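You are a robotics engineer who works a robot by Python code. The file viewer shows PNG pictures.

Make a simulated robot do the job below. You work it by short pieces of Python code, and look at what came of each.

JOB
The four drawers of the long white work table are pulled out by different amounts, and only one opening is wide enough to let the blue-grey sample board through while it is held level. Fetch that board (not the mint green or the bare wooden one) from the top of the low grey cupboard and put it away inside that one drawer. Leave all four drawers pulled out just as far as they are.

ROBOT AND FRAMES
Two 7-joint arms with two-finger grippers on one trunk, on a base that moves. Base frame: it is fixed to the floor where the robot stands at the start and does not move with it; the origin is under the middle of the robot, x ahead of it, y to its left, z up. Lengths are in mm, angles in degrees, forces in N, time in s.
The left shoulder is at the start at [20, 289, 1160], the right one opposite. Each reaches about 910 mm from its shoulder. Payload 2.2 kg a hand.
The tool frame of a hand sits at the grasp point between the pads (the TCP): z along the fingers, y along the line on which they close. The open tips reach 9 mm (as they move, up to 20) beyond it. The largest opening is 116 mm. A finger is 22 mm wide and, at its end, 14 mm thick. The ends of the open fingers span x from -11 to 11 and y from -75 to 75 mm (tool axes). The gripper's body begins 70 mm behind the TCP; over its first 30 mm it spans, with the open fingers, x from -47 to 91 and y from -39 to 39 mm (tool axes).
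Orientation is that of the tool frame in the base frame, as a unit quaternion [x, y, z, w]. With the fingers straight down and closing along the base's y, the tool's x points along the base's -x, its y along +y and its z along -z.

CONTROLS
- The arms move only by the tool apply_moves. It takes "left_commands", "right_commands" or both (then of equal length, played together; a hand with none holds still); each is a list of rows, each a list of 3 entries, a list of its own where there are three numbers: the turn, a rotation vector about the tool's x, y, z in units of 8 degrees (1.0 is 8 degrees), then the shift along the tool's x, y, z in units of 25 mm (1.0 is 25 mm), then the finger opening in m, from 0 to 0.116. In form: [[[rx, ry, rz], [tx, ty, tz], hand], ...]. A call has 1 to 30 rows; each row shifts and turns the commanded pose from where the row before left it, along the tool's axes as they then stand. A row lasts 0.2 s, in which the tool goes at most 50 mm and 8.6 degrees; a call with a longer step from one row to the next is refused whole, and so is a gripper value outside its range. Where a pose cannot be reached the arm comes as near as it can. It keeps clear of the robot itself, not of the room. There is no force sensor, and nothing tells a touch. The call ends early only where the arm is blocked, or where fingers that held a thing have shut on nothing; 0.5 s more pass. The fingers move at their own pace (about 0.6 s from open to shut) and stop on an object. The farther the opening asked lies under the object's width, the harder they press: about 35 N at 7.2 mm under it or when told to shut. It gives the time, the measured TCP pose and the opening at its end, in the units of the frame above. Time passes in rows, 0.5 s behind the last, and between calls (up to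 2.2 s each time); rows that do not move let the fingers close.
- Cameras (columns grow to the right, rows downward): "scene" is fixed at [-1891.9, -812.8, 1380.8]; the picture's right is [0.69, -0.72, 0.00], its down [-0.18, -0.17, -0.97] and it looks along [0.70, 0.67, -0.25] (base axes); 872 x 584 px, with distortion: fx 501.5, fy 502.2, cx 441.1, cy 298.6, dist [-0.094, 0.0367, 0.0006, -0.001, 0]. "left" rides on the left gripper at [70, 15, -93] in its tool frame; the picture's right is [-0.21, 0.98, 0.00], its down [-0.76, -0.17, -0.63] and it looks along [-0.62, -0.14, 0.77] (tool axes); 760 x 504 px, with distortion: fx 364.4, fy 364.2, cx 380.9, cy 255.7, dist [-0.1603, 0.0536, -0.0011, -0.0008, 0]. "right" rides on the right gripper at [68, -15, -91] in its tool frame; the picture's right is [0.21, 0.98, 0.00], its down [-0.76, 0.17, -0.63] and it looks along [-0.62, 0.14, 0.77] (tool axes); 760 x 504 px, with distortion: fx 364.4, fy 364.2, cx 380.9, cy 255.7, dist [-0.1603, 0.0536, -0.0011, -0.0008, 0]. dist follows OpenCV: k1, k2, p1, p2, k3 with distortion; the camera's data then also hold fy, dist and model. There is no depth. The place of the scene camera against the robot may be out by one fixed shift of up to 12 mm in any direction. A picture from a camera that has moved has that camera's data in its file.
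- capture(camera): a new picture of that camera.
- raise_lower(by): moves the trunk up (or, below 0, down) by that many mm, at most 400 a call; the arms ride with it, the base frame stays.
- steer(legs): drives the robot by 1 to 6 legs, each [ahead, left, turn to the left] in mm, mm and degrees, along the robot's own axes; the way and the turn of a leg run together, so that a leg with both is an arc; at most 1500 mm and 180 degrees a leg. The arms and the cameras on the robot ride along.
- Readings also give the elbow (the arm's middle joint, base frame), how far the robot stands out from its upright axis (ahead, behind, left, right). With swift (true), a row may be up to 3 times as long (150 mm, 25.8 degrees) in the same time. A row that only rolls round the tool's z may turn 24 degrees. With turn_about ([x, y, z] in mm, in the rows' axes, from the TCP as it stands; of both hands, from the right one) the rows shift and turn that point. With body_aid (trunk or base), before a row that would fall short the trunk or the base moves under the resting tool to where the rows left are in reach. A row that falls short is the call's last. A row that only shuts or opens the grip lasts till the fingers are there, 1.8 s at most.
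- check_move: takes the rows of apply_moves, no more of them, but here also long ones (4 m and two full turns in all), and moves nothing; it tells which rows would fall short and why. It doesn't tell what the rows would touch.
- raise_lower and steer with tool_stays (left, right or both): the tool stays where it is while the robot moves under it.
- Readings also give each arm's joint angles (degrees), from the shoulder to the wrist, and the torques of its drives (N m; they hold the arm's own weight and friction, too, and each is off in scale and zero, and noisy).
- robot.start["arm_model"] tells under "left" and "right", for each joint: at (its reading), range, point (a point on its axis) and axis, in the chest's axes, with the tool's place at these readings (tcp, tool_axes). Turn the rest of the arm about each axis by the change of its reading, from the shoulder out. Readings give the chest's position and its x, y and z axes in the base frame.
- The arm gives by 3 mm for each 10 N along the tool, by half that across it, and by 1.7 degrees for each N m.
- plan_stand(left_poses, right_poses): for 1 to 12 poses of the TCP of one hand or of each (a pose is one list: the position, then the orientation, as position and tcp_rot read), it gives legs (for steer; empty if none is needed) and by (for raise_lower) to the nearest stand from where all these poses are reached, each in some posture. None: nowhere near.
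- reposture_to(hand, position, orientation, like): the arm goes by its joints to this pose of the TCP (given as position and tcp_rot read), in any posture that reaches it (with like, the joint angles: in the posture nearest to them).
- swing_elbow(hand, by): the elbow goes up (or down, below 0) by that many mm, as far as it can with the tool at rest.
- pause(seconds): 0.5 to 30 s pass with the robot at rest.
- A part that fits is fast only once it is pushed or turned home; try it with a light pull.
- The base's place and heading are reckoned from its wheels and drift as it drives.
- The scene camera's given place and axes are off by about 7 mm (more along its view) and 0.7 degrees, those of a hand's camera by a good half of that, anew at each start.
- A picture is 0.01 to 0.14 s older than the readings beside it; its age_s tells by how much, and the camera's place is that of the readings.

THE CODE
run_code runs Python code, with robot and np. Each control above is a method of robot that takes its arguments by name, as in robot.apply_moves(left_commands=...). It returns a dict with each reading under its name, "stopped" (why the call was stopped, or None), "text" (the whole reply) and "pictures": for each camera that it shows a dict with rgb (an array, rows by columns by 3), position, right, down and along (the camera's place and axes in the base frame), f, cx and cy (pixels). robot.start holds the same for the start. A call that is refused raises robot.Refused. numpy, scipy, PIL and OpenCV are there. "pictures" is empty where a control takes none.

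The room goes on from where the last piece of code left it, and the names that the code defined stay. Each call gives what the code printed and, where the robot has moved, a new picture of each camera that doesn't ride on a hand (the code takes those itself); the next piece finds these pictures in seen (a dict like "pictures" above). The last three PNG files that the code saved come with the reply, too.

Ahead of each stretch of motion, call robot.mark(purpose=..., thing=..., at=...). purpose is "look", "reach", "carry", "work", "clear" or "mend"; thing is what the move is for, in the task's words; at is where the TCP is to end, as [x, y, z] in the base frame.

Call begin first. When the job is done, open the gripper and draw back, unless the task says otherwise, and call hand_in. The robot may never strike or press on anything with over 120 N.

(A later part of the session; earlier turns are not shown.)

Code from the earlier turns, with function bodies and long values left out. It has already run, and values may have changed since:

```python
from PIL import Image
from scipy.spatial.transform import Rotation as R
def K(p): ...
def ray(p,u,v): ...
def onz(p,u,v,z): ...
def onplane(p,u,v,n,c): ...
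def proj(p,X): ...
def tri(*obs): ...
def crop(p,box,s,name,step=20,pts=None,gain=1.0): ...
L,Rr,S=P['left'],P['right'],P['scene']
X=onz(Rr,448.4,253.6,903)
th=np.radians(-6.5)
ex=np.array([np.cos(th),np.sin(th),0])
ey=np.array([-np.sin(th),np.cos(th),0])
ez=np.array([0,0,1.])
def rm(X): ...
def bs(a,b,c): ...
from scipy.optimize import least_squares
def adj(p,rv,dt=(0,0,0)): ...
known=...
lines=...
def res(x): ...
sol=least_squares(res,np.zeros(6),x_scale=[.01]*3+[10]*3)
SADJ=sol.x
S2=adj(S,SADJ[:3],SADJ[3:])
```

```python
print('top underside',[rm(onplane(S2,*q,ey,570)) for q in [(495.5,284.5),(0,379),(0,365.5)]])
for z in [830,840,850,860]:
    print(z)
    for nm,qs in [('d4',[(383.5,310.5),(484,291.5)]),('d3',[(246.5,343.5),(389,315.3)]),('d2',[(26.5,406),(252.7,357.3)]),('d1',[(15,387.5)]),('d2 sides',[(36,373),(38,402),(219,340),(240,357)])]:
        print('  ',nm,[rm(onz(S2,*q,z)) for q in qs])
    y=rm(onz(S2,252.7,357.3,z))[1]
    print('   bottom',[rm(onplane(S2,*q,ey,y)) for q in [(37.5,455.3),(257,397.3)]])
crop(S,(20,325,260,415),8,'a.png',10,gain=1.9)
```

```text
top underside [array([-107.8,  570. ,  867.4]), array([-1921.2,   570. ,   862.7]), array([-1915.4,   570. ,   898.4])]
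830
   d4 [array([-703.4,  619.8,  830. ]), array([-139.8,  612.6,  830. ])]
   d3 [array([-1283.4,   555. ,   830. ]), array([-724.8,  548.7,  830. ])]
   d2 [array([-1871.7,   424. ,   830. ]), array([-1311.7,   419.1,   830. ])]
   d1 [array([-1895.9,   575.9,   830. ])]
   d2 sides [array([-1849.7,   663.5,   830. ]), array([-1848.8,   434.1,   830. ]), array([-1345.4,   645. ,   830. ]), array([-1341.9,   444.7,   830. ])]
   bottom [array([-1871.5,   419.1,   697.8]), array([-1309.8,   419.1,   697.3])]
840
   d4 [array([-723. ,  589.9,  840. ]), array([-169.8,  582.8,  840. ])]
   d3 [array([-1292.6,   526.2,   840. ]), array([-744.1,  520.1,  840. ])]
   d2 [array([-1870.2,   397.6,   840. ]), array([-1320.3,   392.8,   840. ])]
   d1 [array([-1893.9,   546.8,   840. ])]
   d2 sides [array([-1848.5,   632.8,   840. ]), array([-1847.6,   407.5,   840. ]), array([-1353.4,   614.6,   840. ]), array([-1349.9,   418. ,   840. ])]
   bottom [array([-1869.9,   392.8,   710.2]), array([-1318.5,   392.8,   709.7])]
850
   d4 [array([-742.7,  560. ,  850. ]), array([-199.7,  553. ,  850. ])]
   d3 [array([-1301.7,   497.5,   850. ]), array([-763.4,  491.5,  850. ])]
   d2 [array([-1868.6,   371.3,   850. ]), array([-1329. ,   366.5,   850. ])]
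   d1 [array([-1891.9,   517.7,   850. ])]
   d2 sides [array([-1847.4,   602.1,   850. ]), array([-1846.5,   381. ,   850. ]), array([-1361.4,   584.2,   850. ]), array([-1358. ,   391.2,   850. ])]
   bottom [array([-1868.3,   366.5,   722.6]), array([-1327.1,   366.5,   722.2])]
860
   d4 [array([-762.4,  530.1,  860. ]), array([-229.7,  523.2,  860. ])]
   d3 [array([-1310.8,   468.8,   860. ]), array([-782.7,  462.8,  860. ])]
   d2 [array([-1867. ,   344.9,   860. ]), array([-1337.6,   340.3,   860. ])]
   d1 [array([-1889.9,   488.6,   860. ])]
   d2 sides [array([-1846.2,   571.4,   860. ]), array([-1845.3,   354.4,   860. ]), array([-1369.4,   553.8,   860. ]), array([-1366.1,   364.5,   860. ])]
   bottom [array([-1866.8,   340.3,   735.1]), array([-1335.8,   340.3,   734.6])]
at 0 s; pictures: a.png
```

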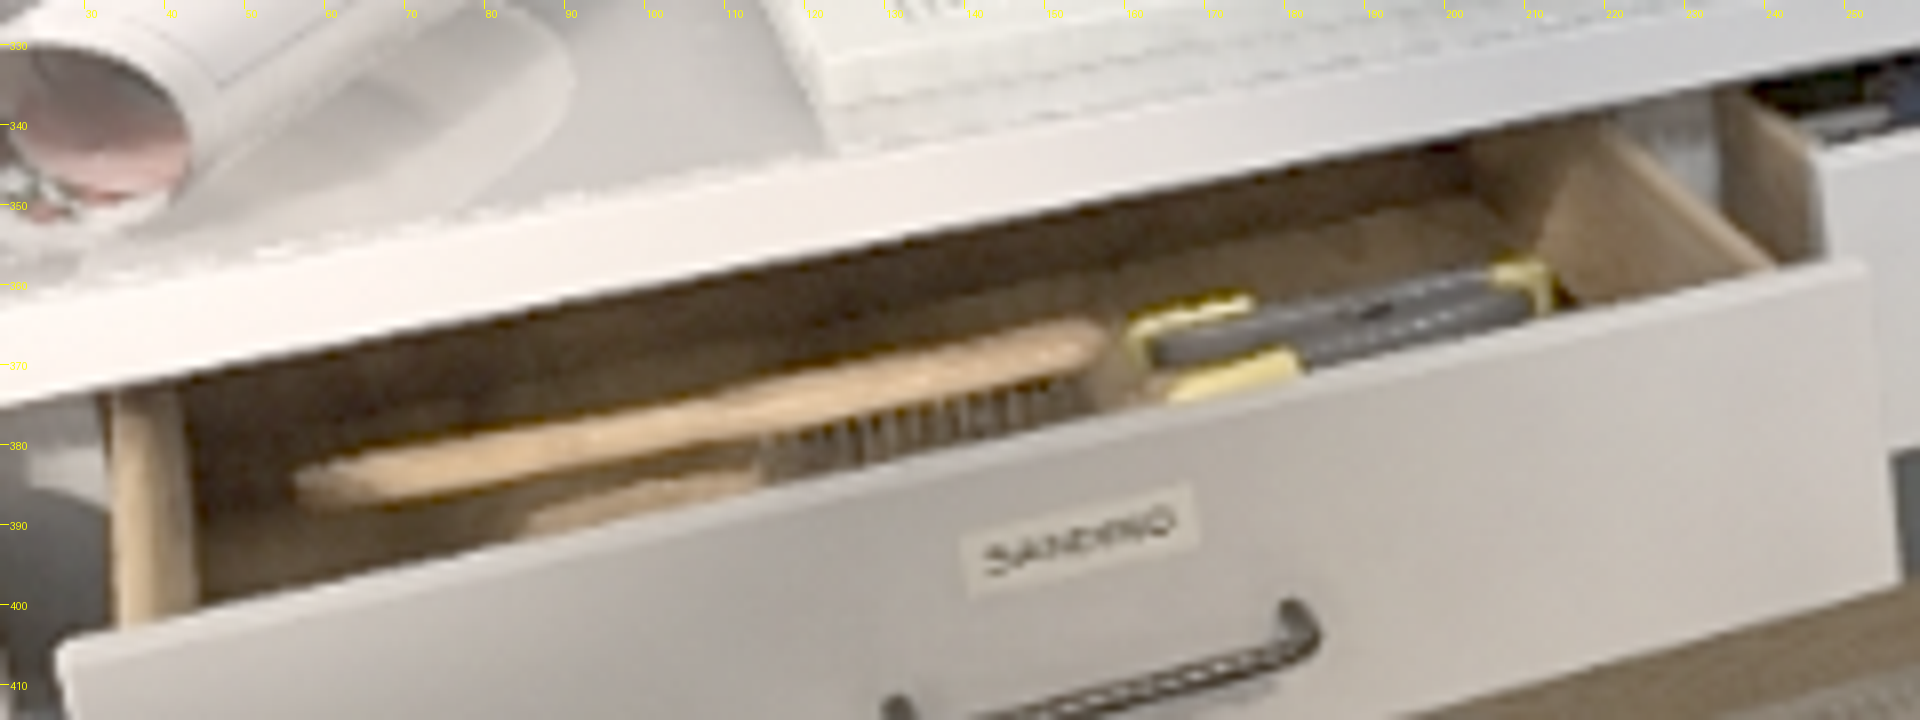

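```python
from scipy.spatial.transform import Slerp
ST=robot.start
def pose(st,h): return np.array(st[h+'_position'],float),R.from_quat(st[h+'_tcp_rot'])
def Rzy(z,y):
    z=np.array(z,float);z/=np.linalg.norm(z);y=np.array(y,float);y-=z*(y@z);y/=np.linalg.norm(y)
    return R.from_matrix(np.stack([np.cross(y,z),y,z],1))
def rows_from(p0,r0,traj):
    rows=[];p,r=p0,r0
    for q,s,g in traj:
        rows.append([(np.degrees((r.inv()*s).as_rotvec())/8).tolist(),(r.inv().apply(q-p)/25).tolist(),float(g)/1000]);p,r=q,s
    return rows
def ease(t): return t*t*(3-2*t)
def bez(pts,t):
    pts=[np.array(p,float) for p in pts]
    while len(pts)>1: pts=[a*(1-t)+b*t for a,b in zip(pts,pts[1:])]
    return pts[0]
def seg(pts,r0,r1,g0,g1,n,rf=lambda s:s):
    sl=Slerp([0,1],R.concatenate([r0,r1]));out=[]
    for i in range(1,n+1):
        s=ease(i/n);out.append((bez(pts,s),sl(min(1,max(0,rf(s)))),g1))
    return out
def lim(rows): return max(np.linalg.norm(r[0])*8 for r in rows),max(np.linalg.norm(r[1])*25 for r in rows)
AM=robot.start['arm_model']
def fk(h,q):
    m=AM[h];Rt=np.eye(3);t=np.zeros(3);pts=[]
    for i in range(7):
        p=np.array(m['point'][i]);a=np.array(m['axis'][i]);a=a/np.linalg.norm(a)
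        pts.append(Rt@p+t)
        Ri=R.from_rotvec(a*np.radians(q[i]-m['at'][i])).as_matrix()
        t=Rt@(p-Ri@p)+t;Rt=Rt@Ri
    return Rt@np.array(m['tcp'])+t,Rt@np.array(m['tool_axes']).T,pts
# fingertip geometry from the pictures
def incam(p,st,h):
    t,r=pose(st,h);q=dict(p);q['position']=r.inv().apply(p['position']-t)
    for k in ['right','down','along']: q[k]=r.inv().apply(p[k])
    return q
cR=incam(Rr,ST,'right');cL=incam(L,ST,'left')
print(cR['position'],[onplane(cR,*q,[0,1,0],57.3) for q in [(555,243),(529,282),(528.5,352),(561,311)]])
print('knuckle',onplane(cR,599,331,[1,0,0],13),onplane(cR,155,264,[1,0,0],13))
tl=np.radians(28)
R_hook=Rzy(bs(np.sin(tl),0,-np.cos(tl)),ey)
for c in [onz(L,149,151.8,903),onz(L,271.3,133.5,903),onz(L,312.8,280,903),onz(Rr,448.4,253.6,903),onz(Rr,387.3,355.3,903),onz(Rr,472,370.7,903)]: print(rm(c))
pr,rr=pose(ST,'right');pl,rl=pose(ST,'left')
tr=seg([pr,bs(640,-110,1080),bs(757,-64,965)],rr,R_hook,60,60,14)+seg([bs(757,-64,965),bs(757,-64,917)],R_hook,R_hook,60,60,3)
print(robot.check_move(right_commands=rows_from(pr,rr,tr))['text'])
for sgn in [1,-1]:
    R_p=Rzy(ex,ez*sgn)
    tlft=seg([pl,bs(380,60,1050),bs(440,-64-15*sgn,898)],rl,R_p,60,60,24)
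    rows=rows_from(pl,rl,tlft);print(sgn,lim(rows),robot.check_move(left_commands=rows))
```

```text
[ 68.7 -14.9 -90.1] [array([11.8, 57.3,  3.1]), array([-7.1, 57.3,  3.8]), array([-20.8,  57.3, -17.4]), array([  0.8,  57.3, -17.5])]
knuckle [ 13.   53.6 -35.9] [ 13.  -50.7 -35.9]
[ 540.2 -135.4  903. ]
[540.1   5.6 903. ]
[742.9   4.5 903. ]
[ 540.8 -132.9  903. ]
[ 737.2 -133.6  903. ]
[736.1   2.7 903. ]
every row is in reach
1 (np.float64(7.7251788421659455), np.float64(21.45144623695107)) {'stopped': None, 'text': "left hand would fall short: row 17, 20 (row 17: the arm would meet the robot's body; short by 10.0 mm and 3.0 degrees; another posture of the arm reaches the last pose; with body_aid the robot looks for a place from which the rows are in reach)", 'left hand would fall short': "row 17, 20 (row 17: the arm would meet the robot's body; short by 10.0 mm and 3.0 degrees; another posture of the arm reaches the last pose; with body_aid the robot looks for a place from which the rows are in reach)", 'pictures': {}}
-1 (np.float64(7.2571901343206875), np.float64(20.186891827756252)) {'stopped': None, 'text': 'every row is in reach', 'every row is in reach': '', 'pictures': {}}
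at 0 s; pictures: scene
```

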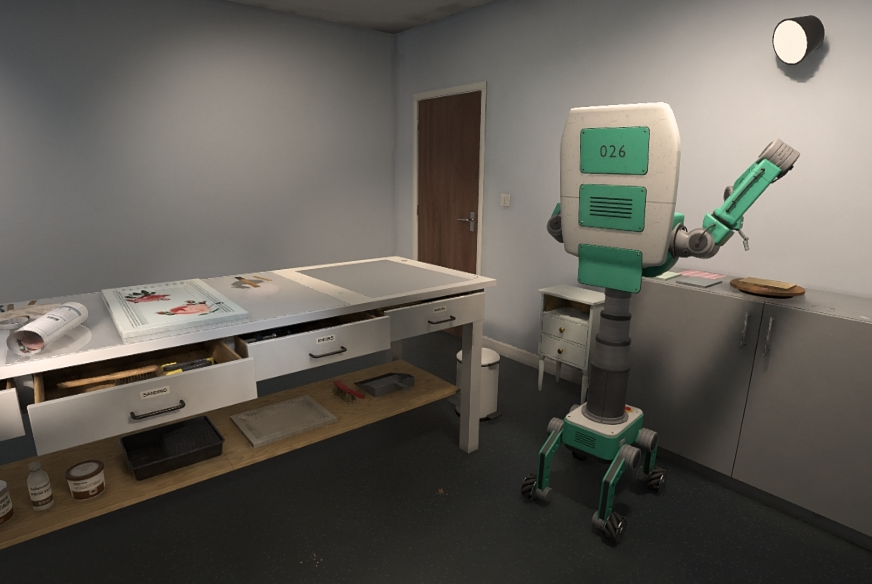

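```python
def ik(h,p,r,q0,chest=(3.5,-2.7,1159.6),head=0,elb=None,w=0.02):
    Rc=R.from_euler('z',head,degrees=True);pc=Rc.inv().apply(p-np.array(chest));rc=Rc.inv()*r
    rg=np.array(AM[h]['range']);q0=np.clip(np.array(q0,float),rg[:,0]+.01,rg[:,1]-.01)
    def f(q):
        t,M,pts=fk(h,q)
        e=list(t-pc)+list(np.degrees((R.from_matrix(M)*rc.inv()).as_rotvec())*5)+list((q-q0)*w)
        if elb is not None: e.append((pts[3][2]+chest[2]-elb)*0.05)
        return e
    s=least_squares(f,q0,bounds=(rg[:,0],rg[:,1]));t,M,pts=fk(h,s.x)
    return s.x,np.linalg.norm(t-pc),Rc.apply(pts[3])+chest,Rc.apply(pts[5])+chest
for sgn in [1,-1]:
    R_p=Rzy(ex,ez*sgn);q=ST['left_joint angles']
    for p,r,g in seg([pl,bs(380,60,1050),bs(440,-64-15*sgn,898)],rl,R_p,60,60,12):
        q,e,el,wr=ik('left',p,r,q)
    print(sgn,q,round(e,1),rm(el),rm(wr))
    for hd,cx,cy in [(90,-1520,30),(60,-1650,30),(45,-1750,30)]:
      for pit in [10,40]:
        a=np.radians(pit);Rd=Rzy(bs(np.cos(a),0,-np.sin(a)),ez*sgn)
        q2,e,el,wr=ik('left',bs(-1560,480,765),Rd,q,chest=bs(cx,cy,1160),head=hd-6.5,elb=1130)
        print('   ',hd,pit,q2,round(e,1),rm(el),rm(wr))
```

```text
1 [  91.2  -23.    48.1  100.3 -164.  -109.    46.8] 16.0 [ 329.7  162.9 1147.6] [236.4 -68.7 920.5]
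    90 10 [  86.1   12.7   23.7   83.2 -108.4   58.7  -80.3] 0.1 [-1878.8   401.4  1108.9] [-1764.4   480.    801.2]
    90 40 [  90.3   23.4   43.8   96.1 -164.    12.4  -32. ] 0.0 [-1935.6   389.   1140.8] [-1719.    479.9   898.5]
    60 10 [ 103.   -23.    18.2  125.1 -164.   -89.8   68.4] 88.8 [-1598.3   399.1  1207.3] [-1642.2   283.8   893.1]
    60 40 [  73.7   50.5   63.2  115.2 -164.   -16.4  -36.6] 0.2 [-2002.    528.1  1076.2] [-1718.9   480.2   898.7]
    45 10 [  47.1  -23.   -74.8   75.4 -164.  -115.   139.2] 104.3 [-1686.7   342.    919.5] [-1776.7   586.5   704.9]
    45 40 [  55.8   56.2   84.1  117.6 -164.   -28.6  -38.2] 0.4 [-2013.3   581.2  1029.6] [-1718.7   480.5   899. ]
-1 [ 90.3 -23.   43.8 101.3  13.1 112.   49.9] 0.0 [ 330.   164.4 1140.7] [232.4 -48.9 897.9]
    90 10 [ 88.9 -16.2 -12.6  83.2 -73.7  90.1  99.1] 0.0 [-1715.6   397.   1124.6] [-1764.5   480.1   801. ]
    90 40 [104.6 -23.   -8.4  96.  -76.8  60.9 104.1] 0.2 [-1672.9   379.7  1217.1] [-1719.1   480.2   898.1]
    60 10 [ 89.5  -6.8 -11.3 104.2 -54.4  97.5  84.9] 0.0 [-1680.6   484.3  1127.9] [-1764.5   480.1   801. ]
    60 40 [ 89.3  42.2  42.  115.2 -25.3  17.7  14.8] 0.0 [-1950.2   549.5  1134.4] [-1719.1   480.    898.4]
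    45 10 [ 89.5  -1.8  -7.5 107.6 -44.2  98.   83. ] 0.0 [-1681.9   499.3  1127.7] [-1764.5   480.1   801. ]
    45 40 [ 89.4  44.7  40.9 117.6 -19.2  29.5  16.8] 0.0 [-1921.9   610.9  1134.3] [-1719.1   480.    898.4]
at 0 s; pictures: none, as the robot has not moved
```

```python
R_pin=Rzy(ex,-ez)
def show(st):
    print('t',st['time'],'stopped',st['stopped'],'base',st['robot x, y, heading'],'chest',st['chest position'],'out',st['stands out'])
    for h in ['left','right']:
        p,r=pose(st,h);M=r.as_matrix()
        print(h,'room',rm(p),'z',rm(M[:,2]).round(3).tolist(),'y',rm(M[:,1]).round(3).tolist(),'grip',st[h+'_grip_width'],'q',st[h+'_joint angles'],'elbow',rm(np.array(st[h+'_elbow'])),'tq',st[h+'_joint torques'])
def go(left=None,right=None,check=False,**kw):
    global ST
    a={}
    for h,t in [('left',left),('right',right)]:
        if t is not None:
            a[h+'_commands']=rows_from(*pose(ST,h),t);print(h,'max step',np.array(lim(a[h+'_commands'])))
    c=robot.check_move(**a)['text'];print(c)
    if check or c!='every row is in reach': return False
    ST=robot.apply_moves(**a,**kw);show(ST);return True
LOG=[]
def snap(*cs):
    out=[]
    for c in cs:
        p=robot.capture(camera=c)['pictures'][c];LOG.append((c,p,ST));out.append(p)
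        Image.fromarray(p['rgb']).resize((p['rgb'].shape[1]*2,p['rgb'].shape[0]*2),Image.BICUBIC).save(c+'.png')
    return out
n=22
tr=seg([pr,bs(660,-110,1090),bs(752,-65,962)],rr,R_hook,60,60,n)
tlft=seg([pl,bs(380,60,1050),bs(440,-52,898)],rl,R_pin,60,60,n)
robot.mark(purpose='reach',thing='blue-grey sample board',at=bs(752,-65,917).round().tolist())
if go(tlft,tr):
    L1,R1=snap('left','right')
```

```text
left max step [ 7.9 22.1]
right max step [ 2.  31.5]
every row is in reach
t 6.0 stopped None base [-1.5, 1.1, -0.1] chest [5.4, -1.4, 1157.0] out [763.0, 275.0, 361.0, 351.0]
left room [439.2 -50.8 897.8] z [1.0, -0.002, 0.003] y [0.003, -0.001, -1.0] grip 59.1 q [88.9, -21.5, 45.8, 102.1, 10.1, 113.5, 47.1] elbow [ 333.7  172.  1131.8] tq [24.08, 0.67, 7.78, 0.46, -0.46, 0.94, -0.12]
right room [750.1 -62.3 967.2] z [0.467, 0.003, -0.884] y [-0.001, 1.0, 0.003] grip 58.6 q [117.0, -3.5, 22.7, 60.7, -45.3, -37.6, 47.6] elbow [ 385.1 -211.4 1298.8] tq [24.72, 2.18, 4.45, -7.96, -0.03, 0.37, -0.14]
at 6 s; pictures: scene, left.png, right.png
```

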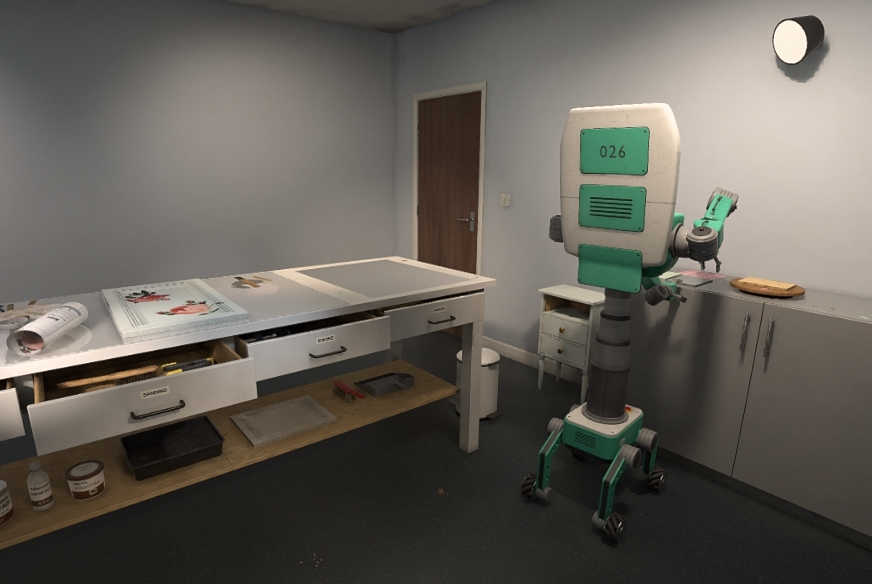

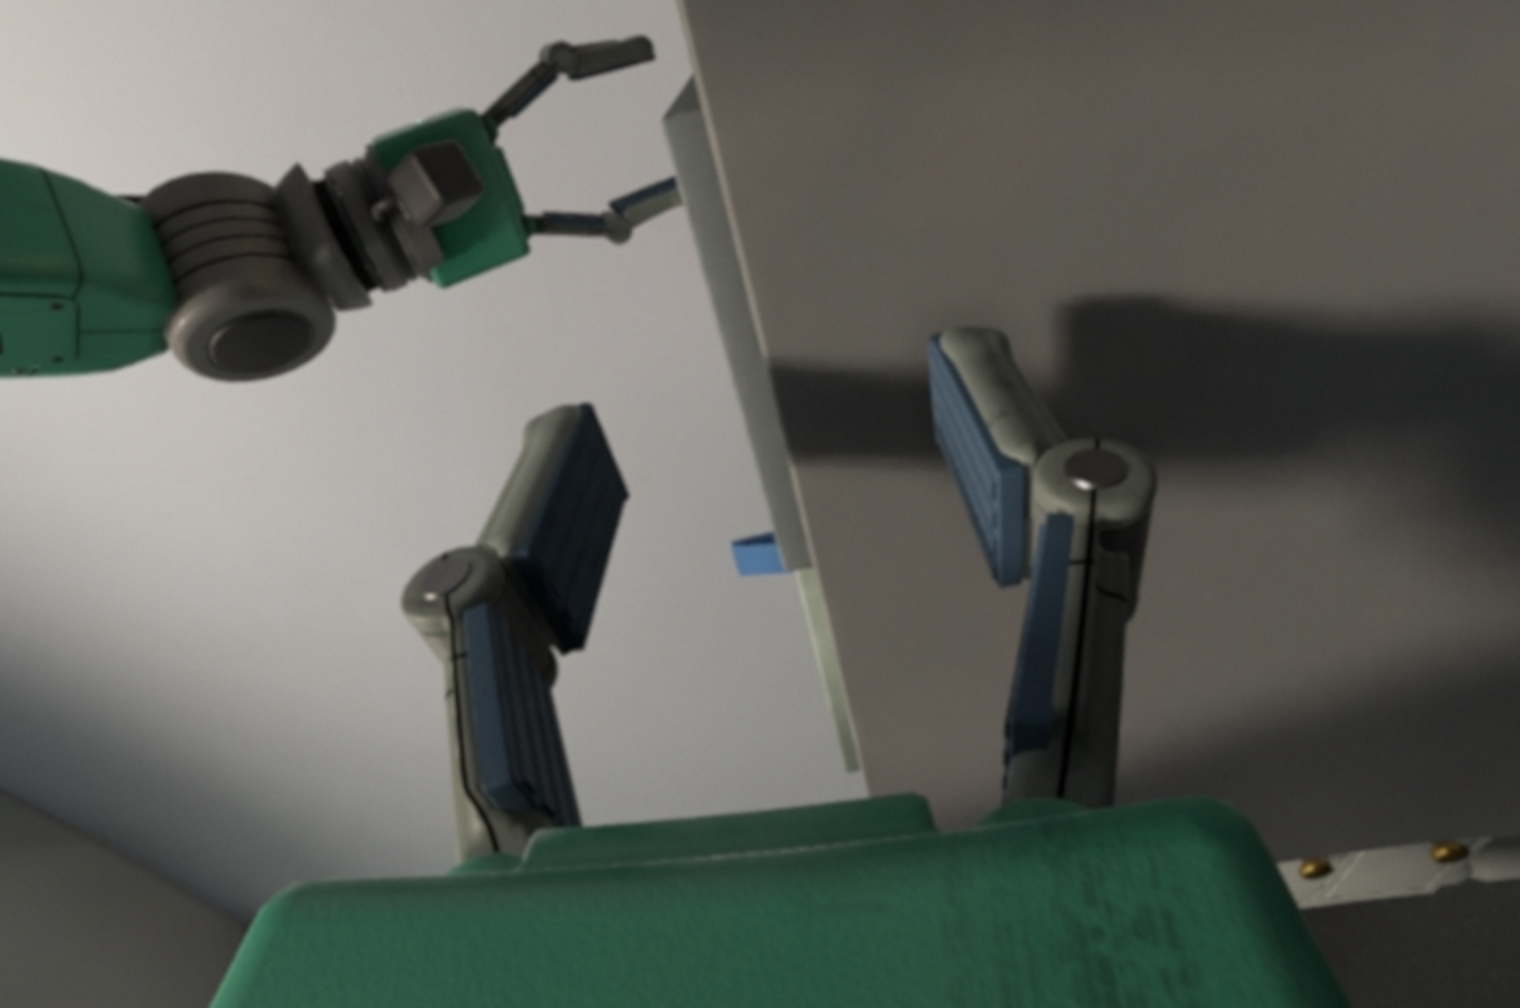

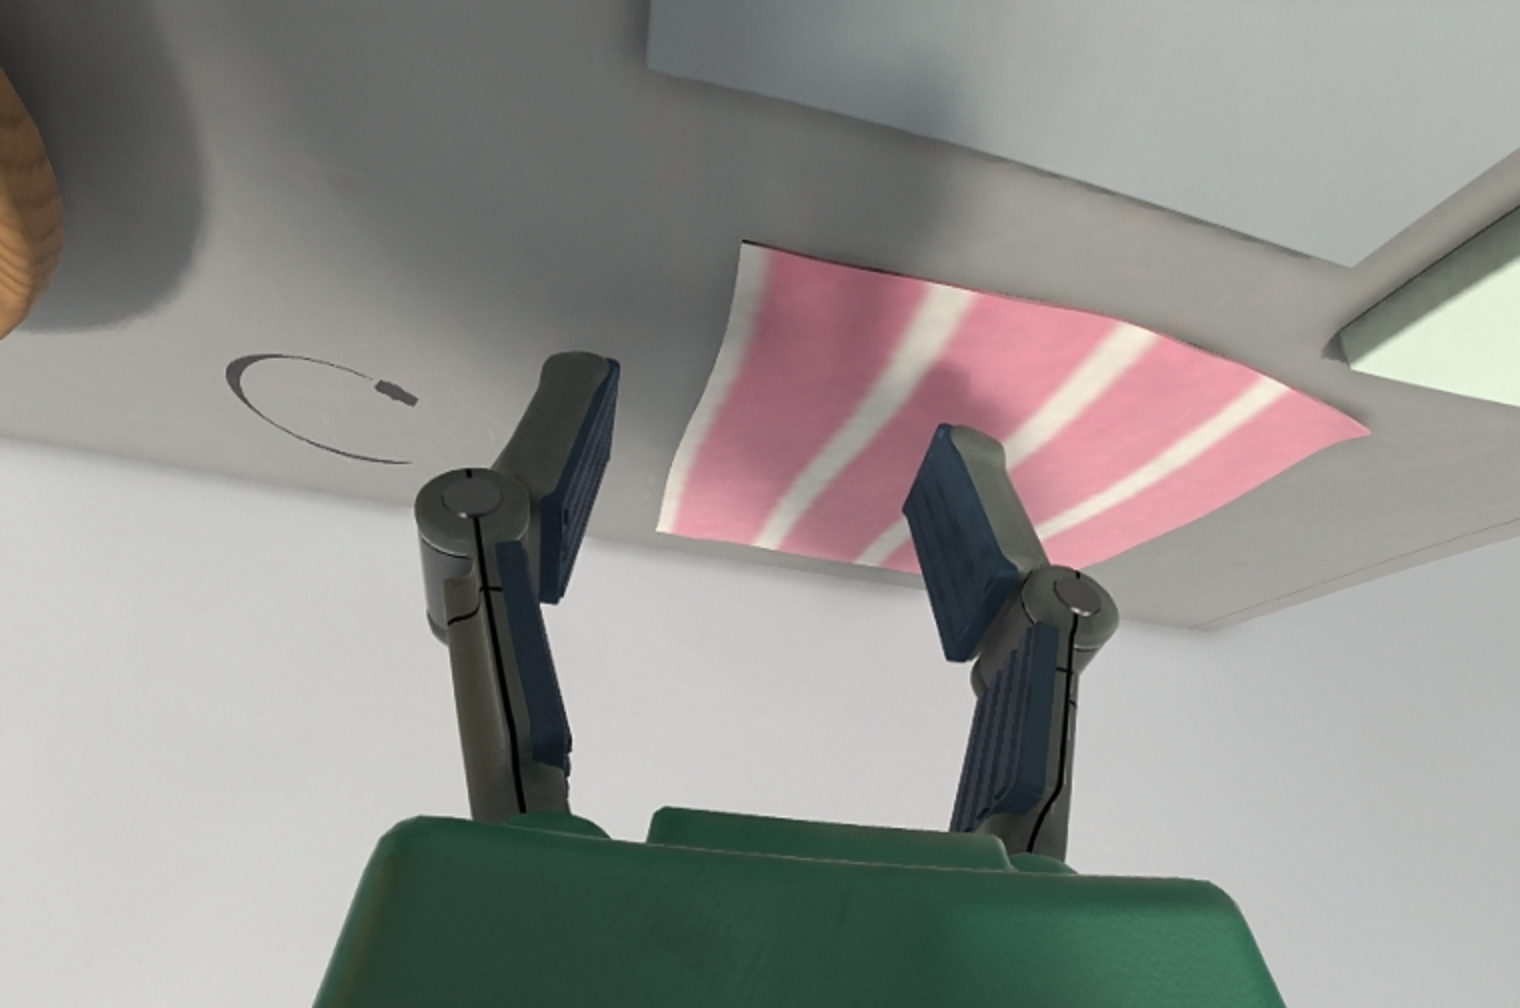

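```python
crop(L1,(250,0,500,400),4,'a.png',gain=1.4)
crop(R1,(190,10,570,350),4,'b.png',gain=1.4)
crop(R1,(600,80,760,240),6,'c.png')
for nm,o in [('far right',[(Rr,387.3,355.3),(R1,322.8,33.7)]),('far left',[(L,312.8,280),(Rr,472,370.7),(R1,675.5,133)]),('pink',[(L,263.5,291),(Rr,418.3,365.5),(R1,371,121.3)]),('near right',[(L,149,151.8),(Rr,448.4,253.6),(L1,331.5,59)]),('near left',[(L,271.3,133.5),(L1,393.5,285)])]:
    X,e=tri(*o);print(nm,rm(X),e)
print([rm(onplane(L1,*q,ex,480)) for q in [(339,0),(384,178),(434,394)]])
print([rm(onz(R1,*q,903)) for q in [(322.8,33.7),(675.5,133)]])
```

```text
far right [ 769.1 -109.4  864.1] [15.1, 15.1]
far left [717.4   7.8 922.7] [7.5, 18.2, 15.3]
pink [765.7 -73.1 894.1] [1.6, 3.8, 4.4]
near right [ 535.3 -117.2  912. ] [9.2, 18.5, 24.8]
near left [522.2  25.8 917.2] [18.3, 18.3]
[array([ 480. , -116.7,  896.8]), array([480. , -51.2, 896.4]), array([480. , 121.5, 896.6])]
[array([726.3, -93.9, 903. ]), array([726.3,  47.9, 903. ])]
at 6 s; pictures: a.png, b.png, c.png
```

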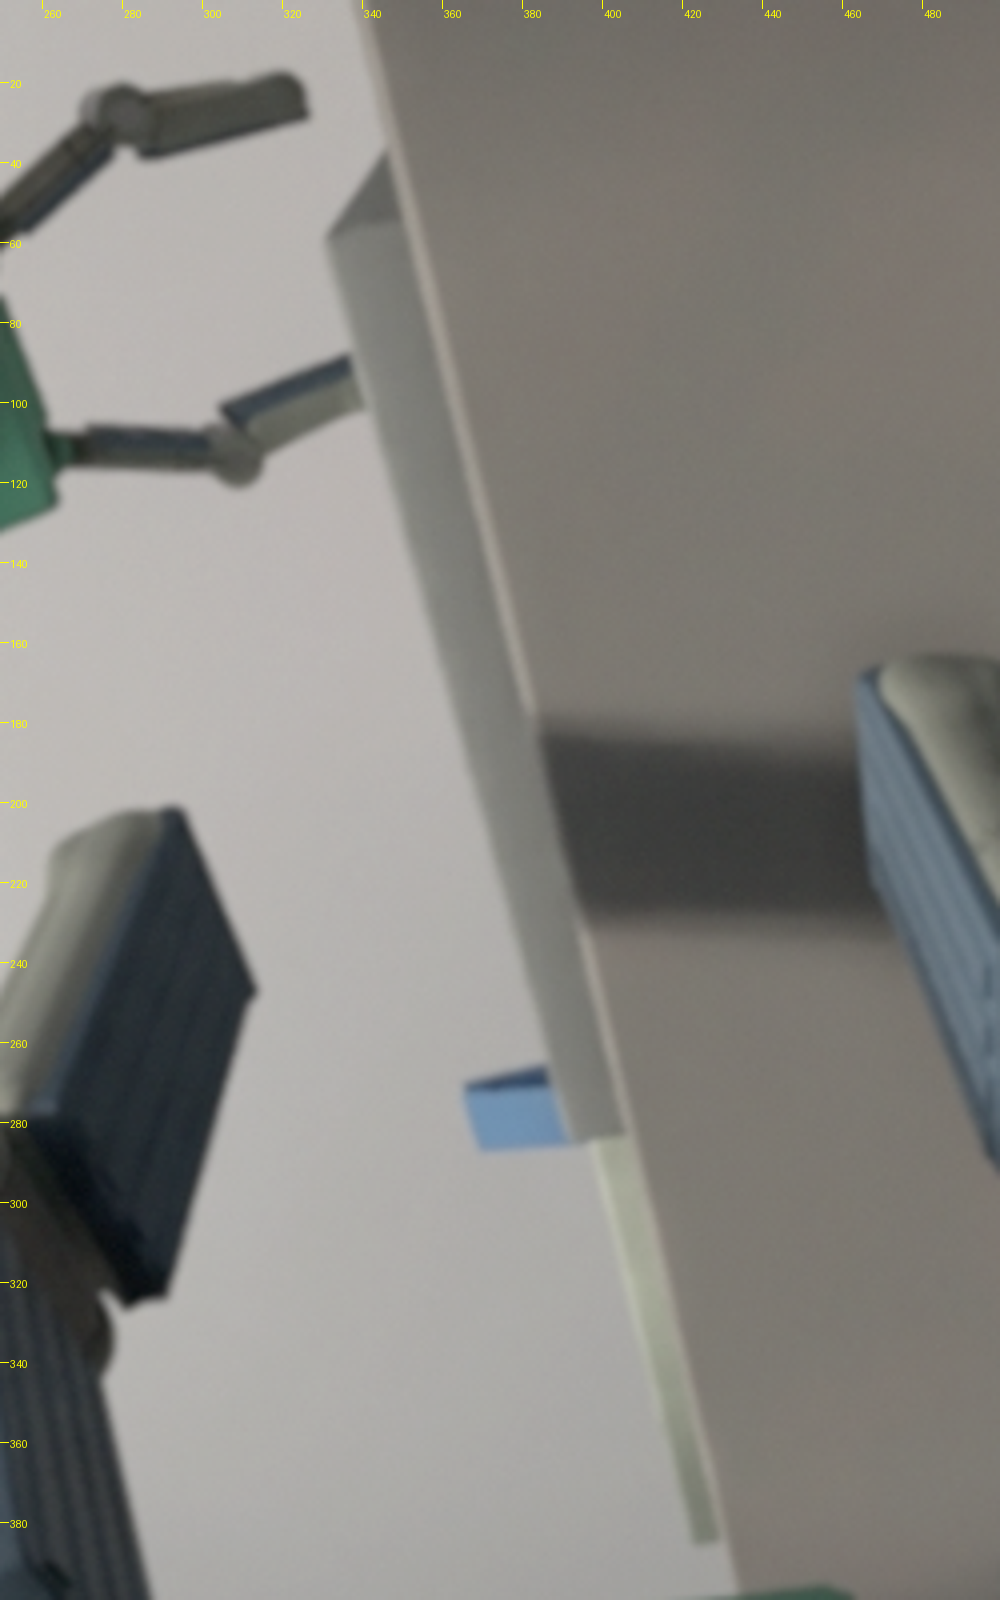

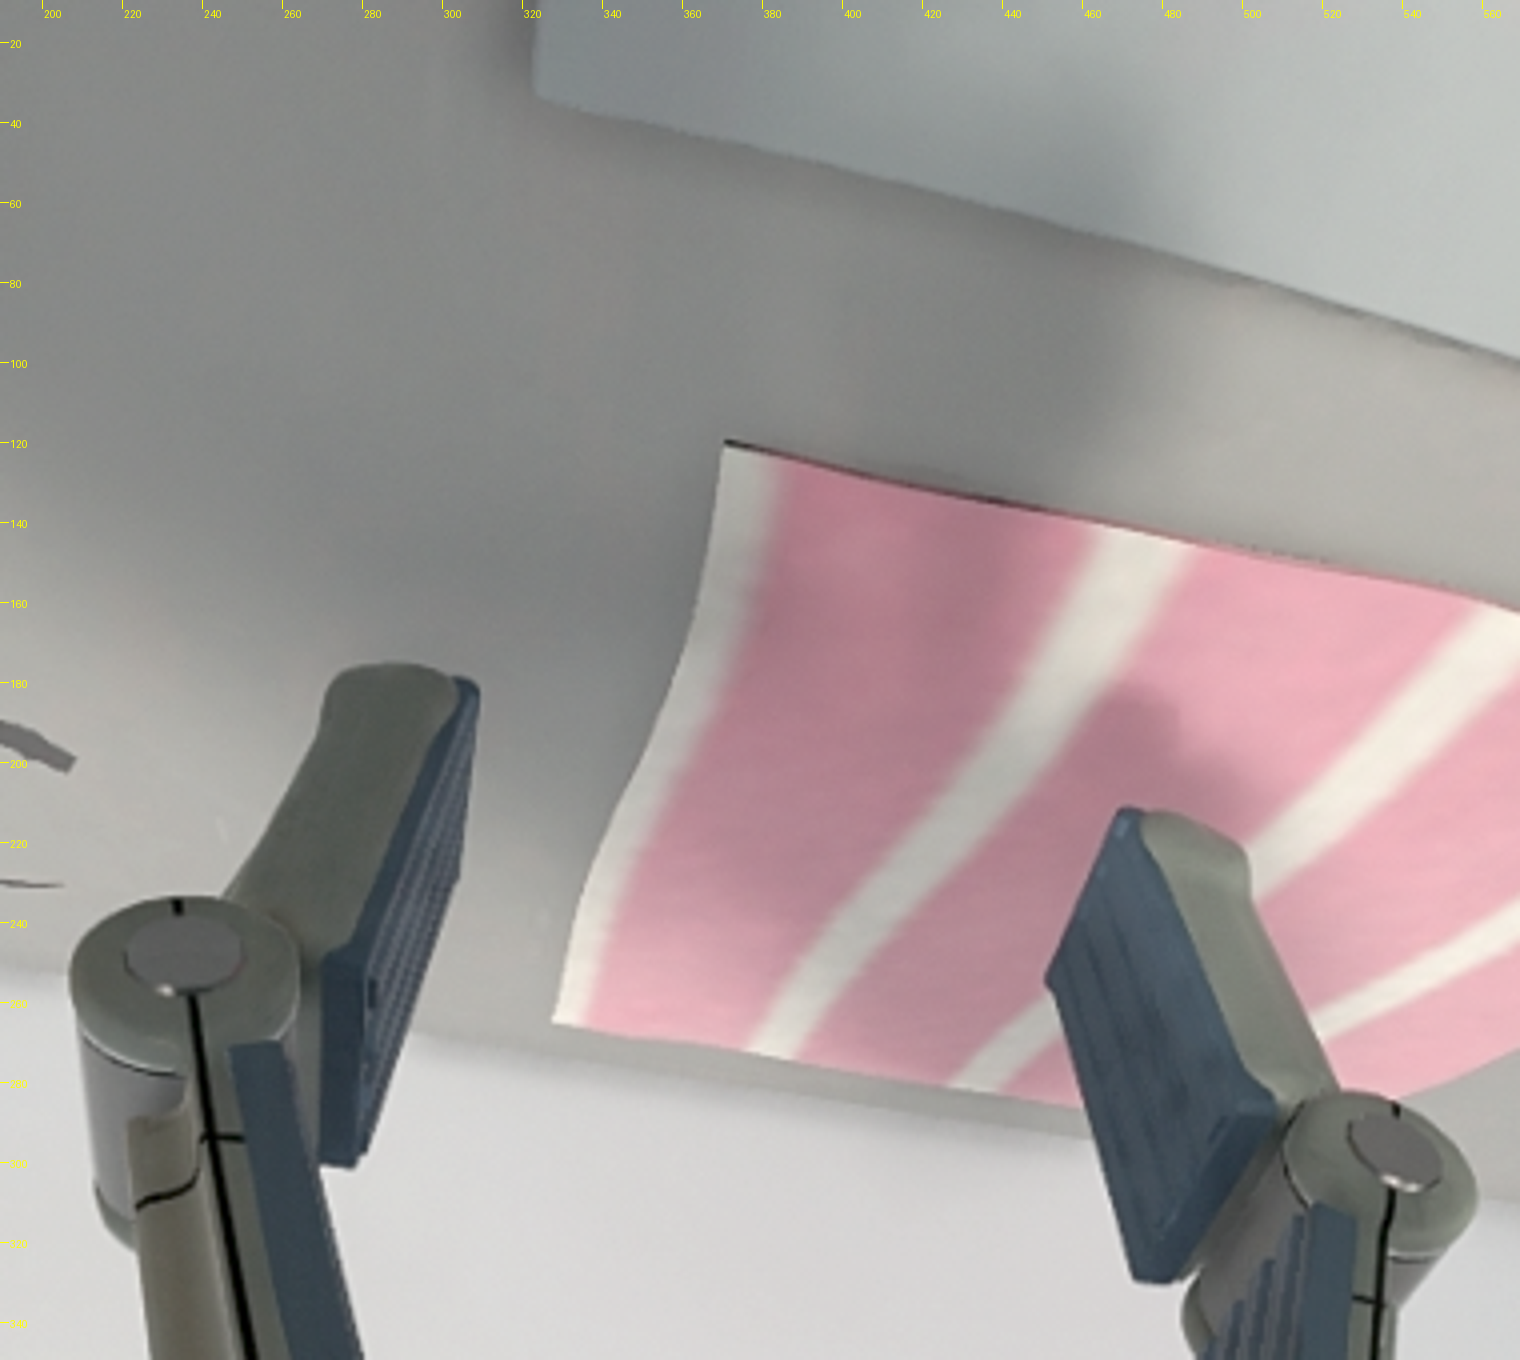

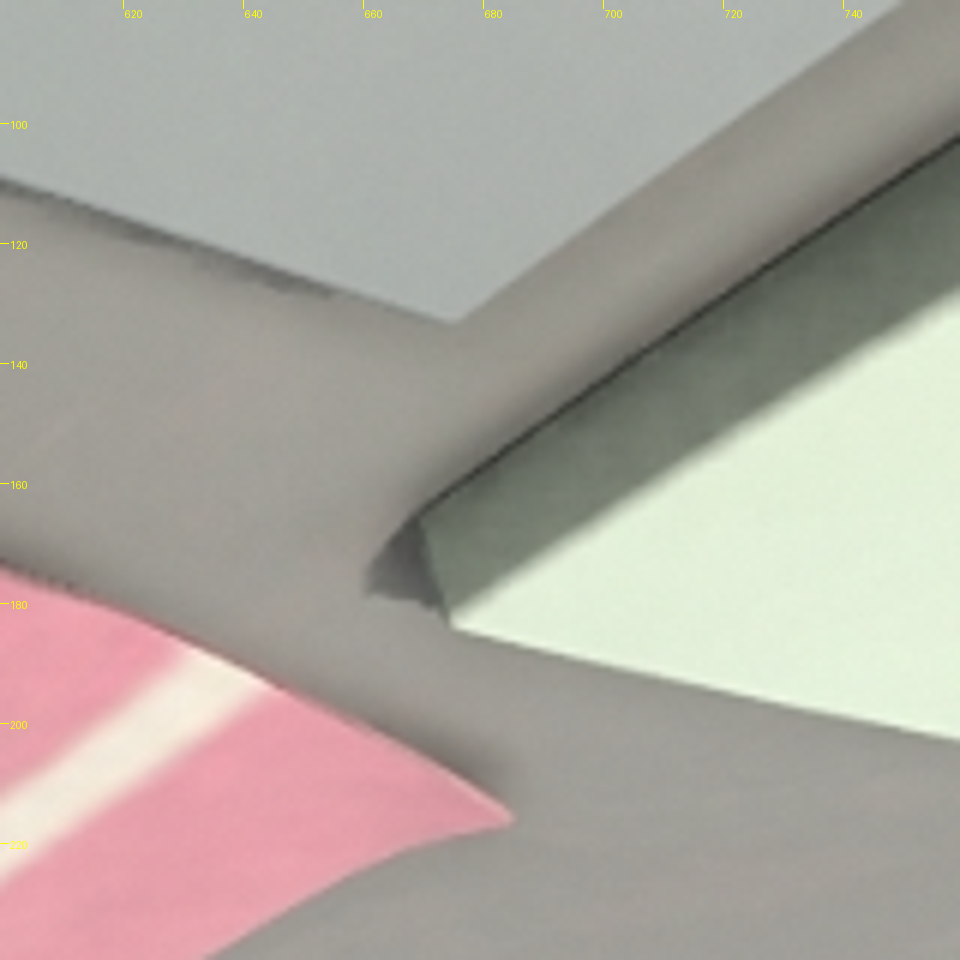

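```python
S1=seen['scene'] if 'scene' in seen else robot.capture(camera='scene')['pictures']['scene']
crop(S,(640,250,820,320),8,'a0.png',10);crop(S1,(640,250,820,320),8,'a1.png',10)
Image.fromarray(np.vstack([np.array(Image.open('a0.png')),np.array(Image.open('a1.png'))])).save('a.png')
import os;os.remove('a0.png');os.remove('a1.png')
for nm,o in [('mint far right',[(L,362,278),(Rr,506.5,378),(R1,674.7,183.7)]),('pink2',[(L,398,286),(Rr,517,386.5),(R1,685,215.7)]),('pink3',[(L,294,368),(R1,328,265)]),('mint nl',[(L,467.5,110),(L1,423,385.3)])]:
    X,e=tri(*o);print(nm,rm(X),e)
for x in [520,525,530,535,540]: print(x,[rm(onplane(L1,*q,ex,x)) for q in [(331,58.7),(392,285)]])
```

```text
mint far right [746.2  71.2 903.2] [0.7, 4.1, 4.5]
pink2 [776.6 116.6 893.5] [1.4, 3.6, 4.9]
pink3 [954.3 -79.4 896.4] [0.8, 0.8]
mint nl [534.7 200.5 910.9] [0.3, 0.3]
520 [array([520. , -94.5, 910.8]), array([520. ,  46.2, 911.6])]
525 [array([525. , -93.8, 911.6]), array([525. ,  50.9, 912.5])]
530 [array([530. , -93.1, 912.5]), array([530. ,  55.6, 913.3])]
535 [array([535. , -92.4, 913.3]), array([535. ,  60.3, 914.1])]
540 [array([540. , -91.7, 914.1]), array([540. ,  65.1, 915. ])]
at 6 s; pictures: a.png
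```

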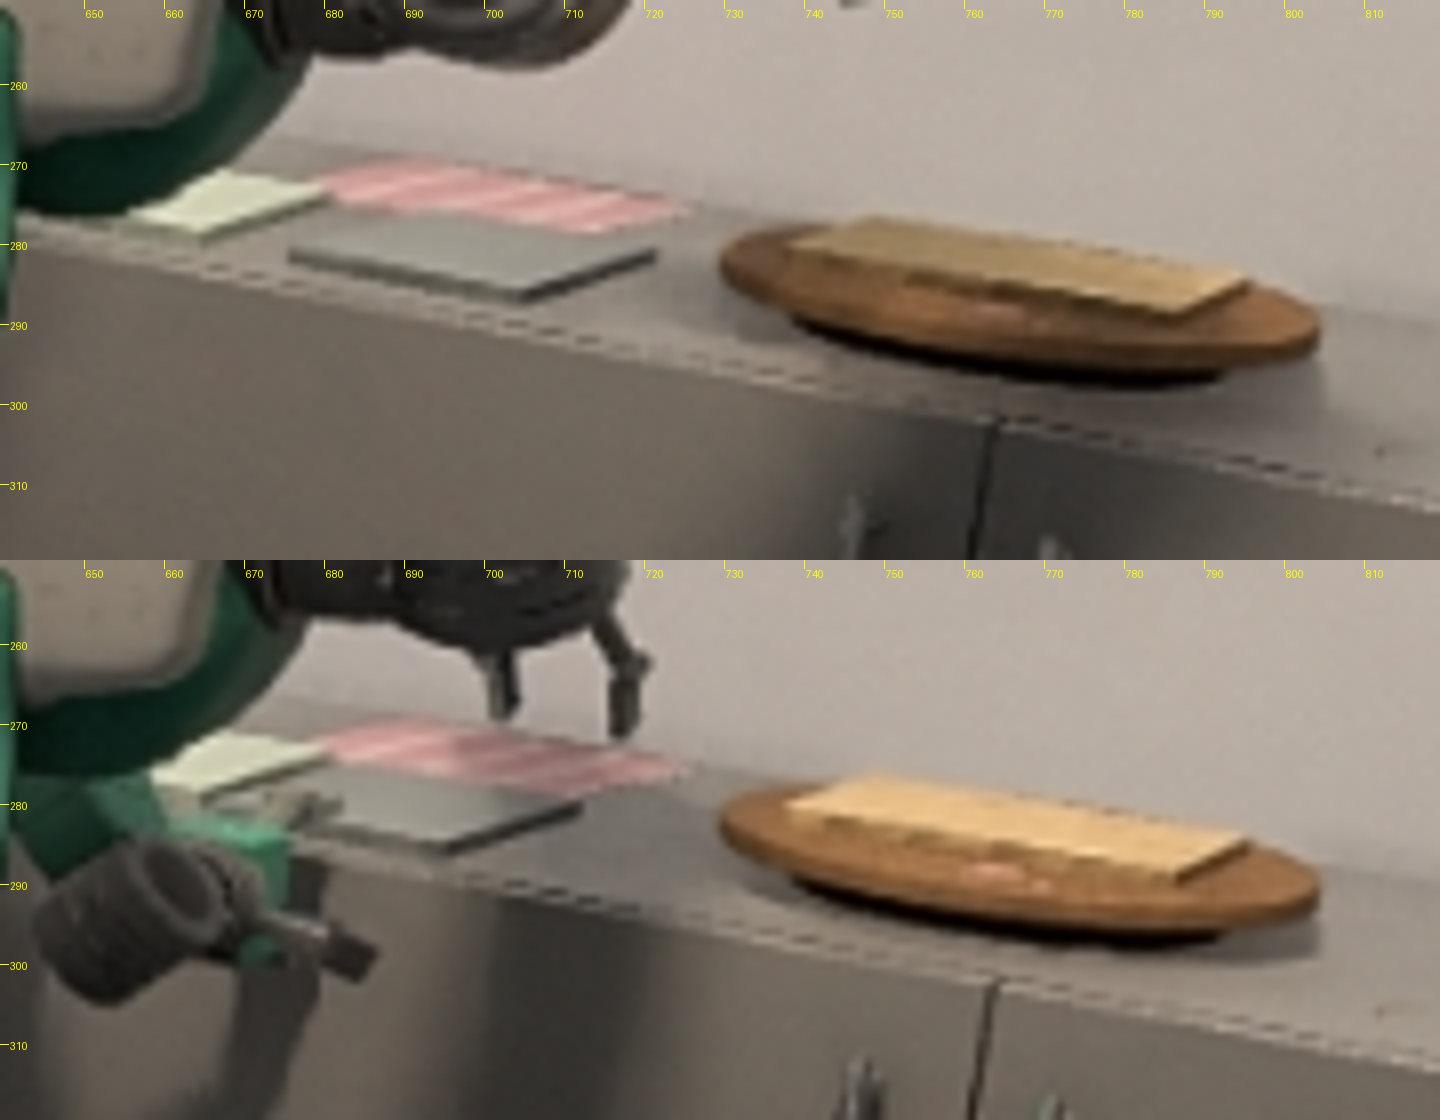

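```python
def montage(items,name,s=5,w=60,cols=4,gain=1.5):
    tiles=[]
    for p,(u,v) in items:
        u=int(u);v=int(v);crop(p,(u-w//2,v-w//2,u+w//2,v+w//2),s,'/tmp/t.jpg',10,gain=gain);tiles.append(np.array(Image.open('/tmp/t.jpg')))
    while len(tiles)%cols: tiles.append(tiles[0]*0)
    Image.fromarray(np.vstack([np.hstack(tiles[i:i+cols]) for i in range(0,len(tiles),cols)])).save(name)
montage([(Rr,(599,331)),(Rr,(155,264)),(R1,(538,297)),(R1,(235,248)),(L,(634,249)),(L,(156,324)),(L1,(548,233)),(L1,(220,287)),
 (Rr,(543,262)),(Rr,(205,198)),(L,(212,255)),(L,(573,185))],'a.png',6)
```

```text
at 6 s; pictures: a.png
```

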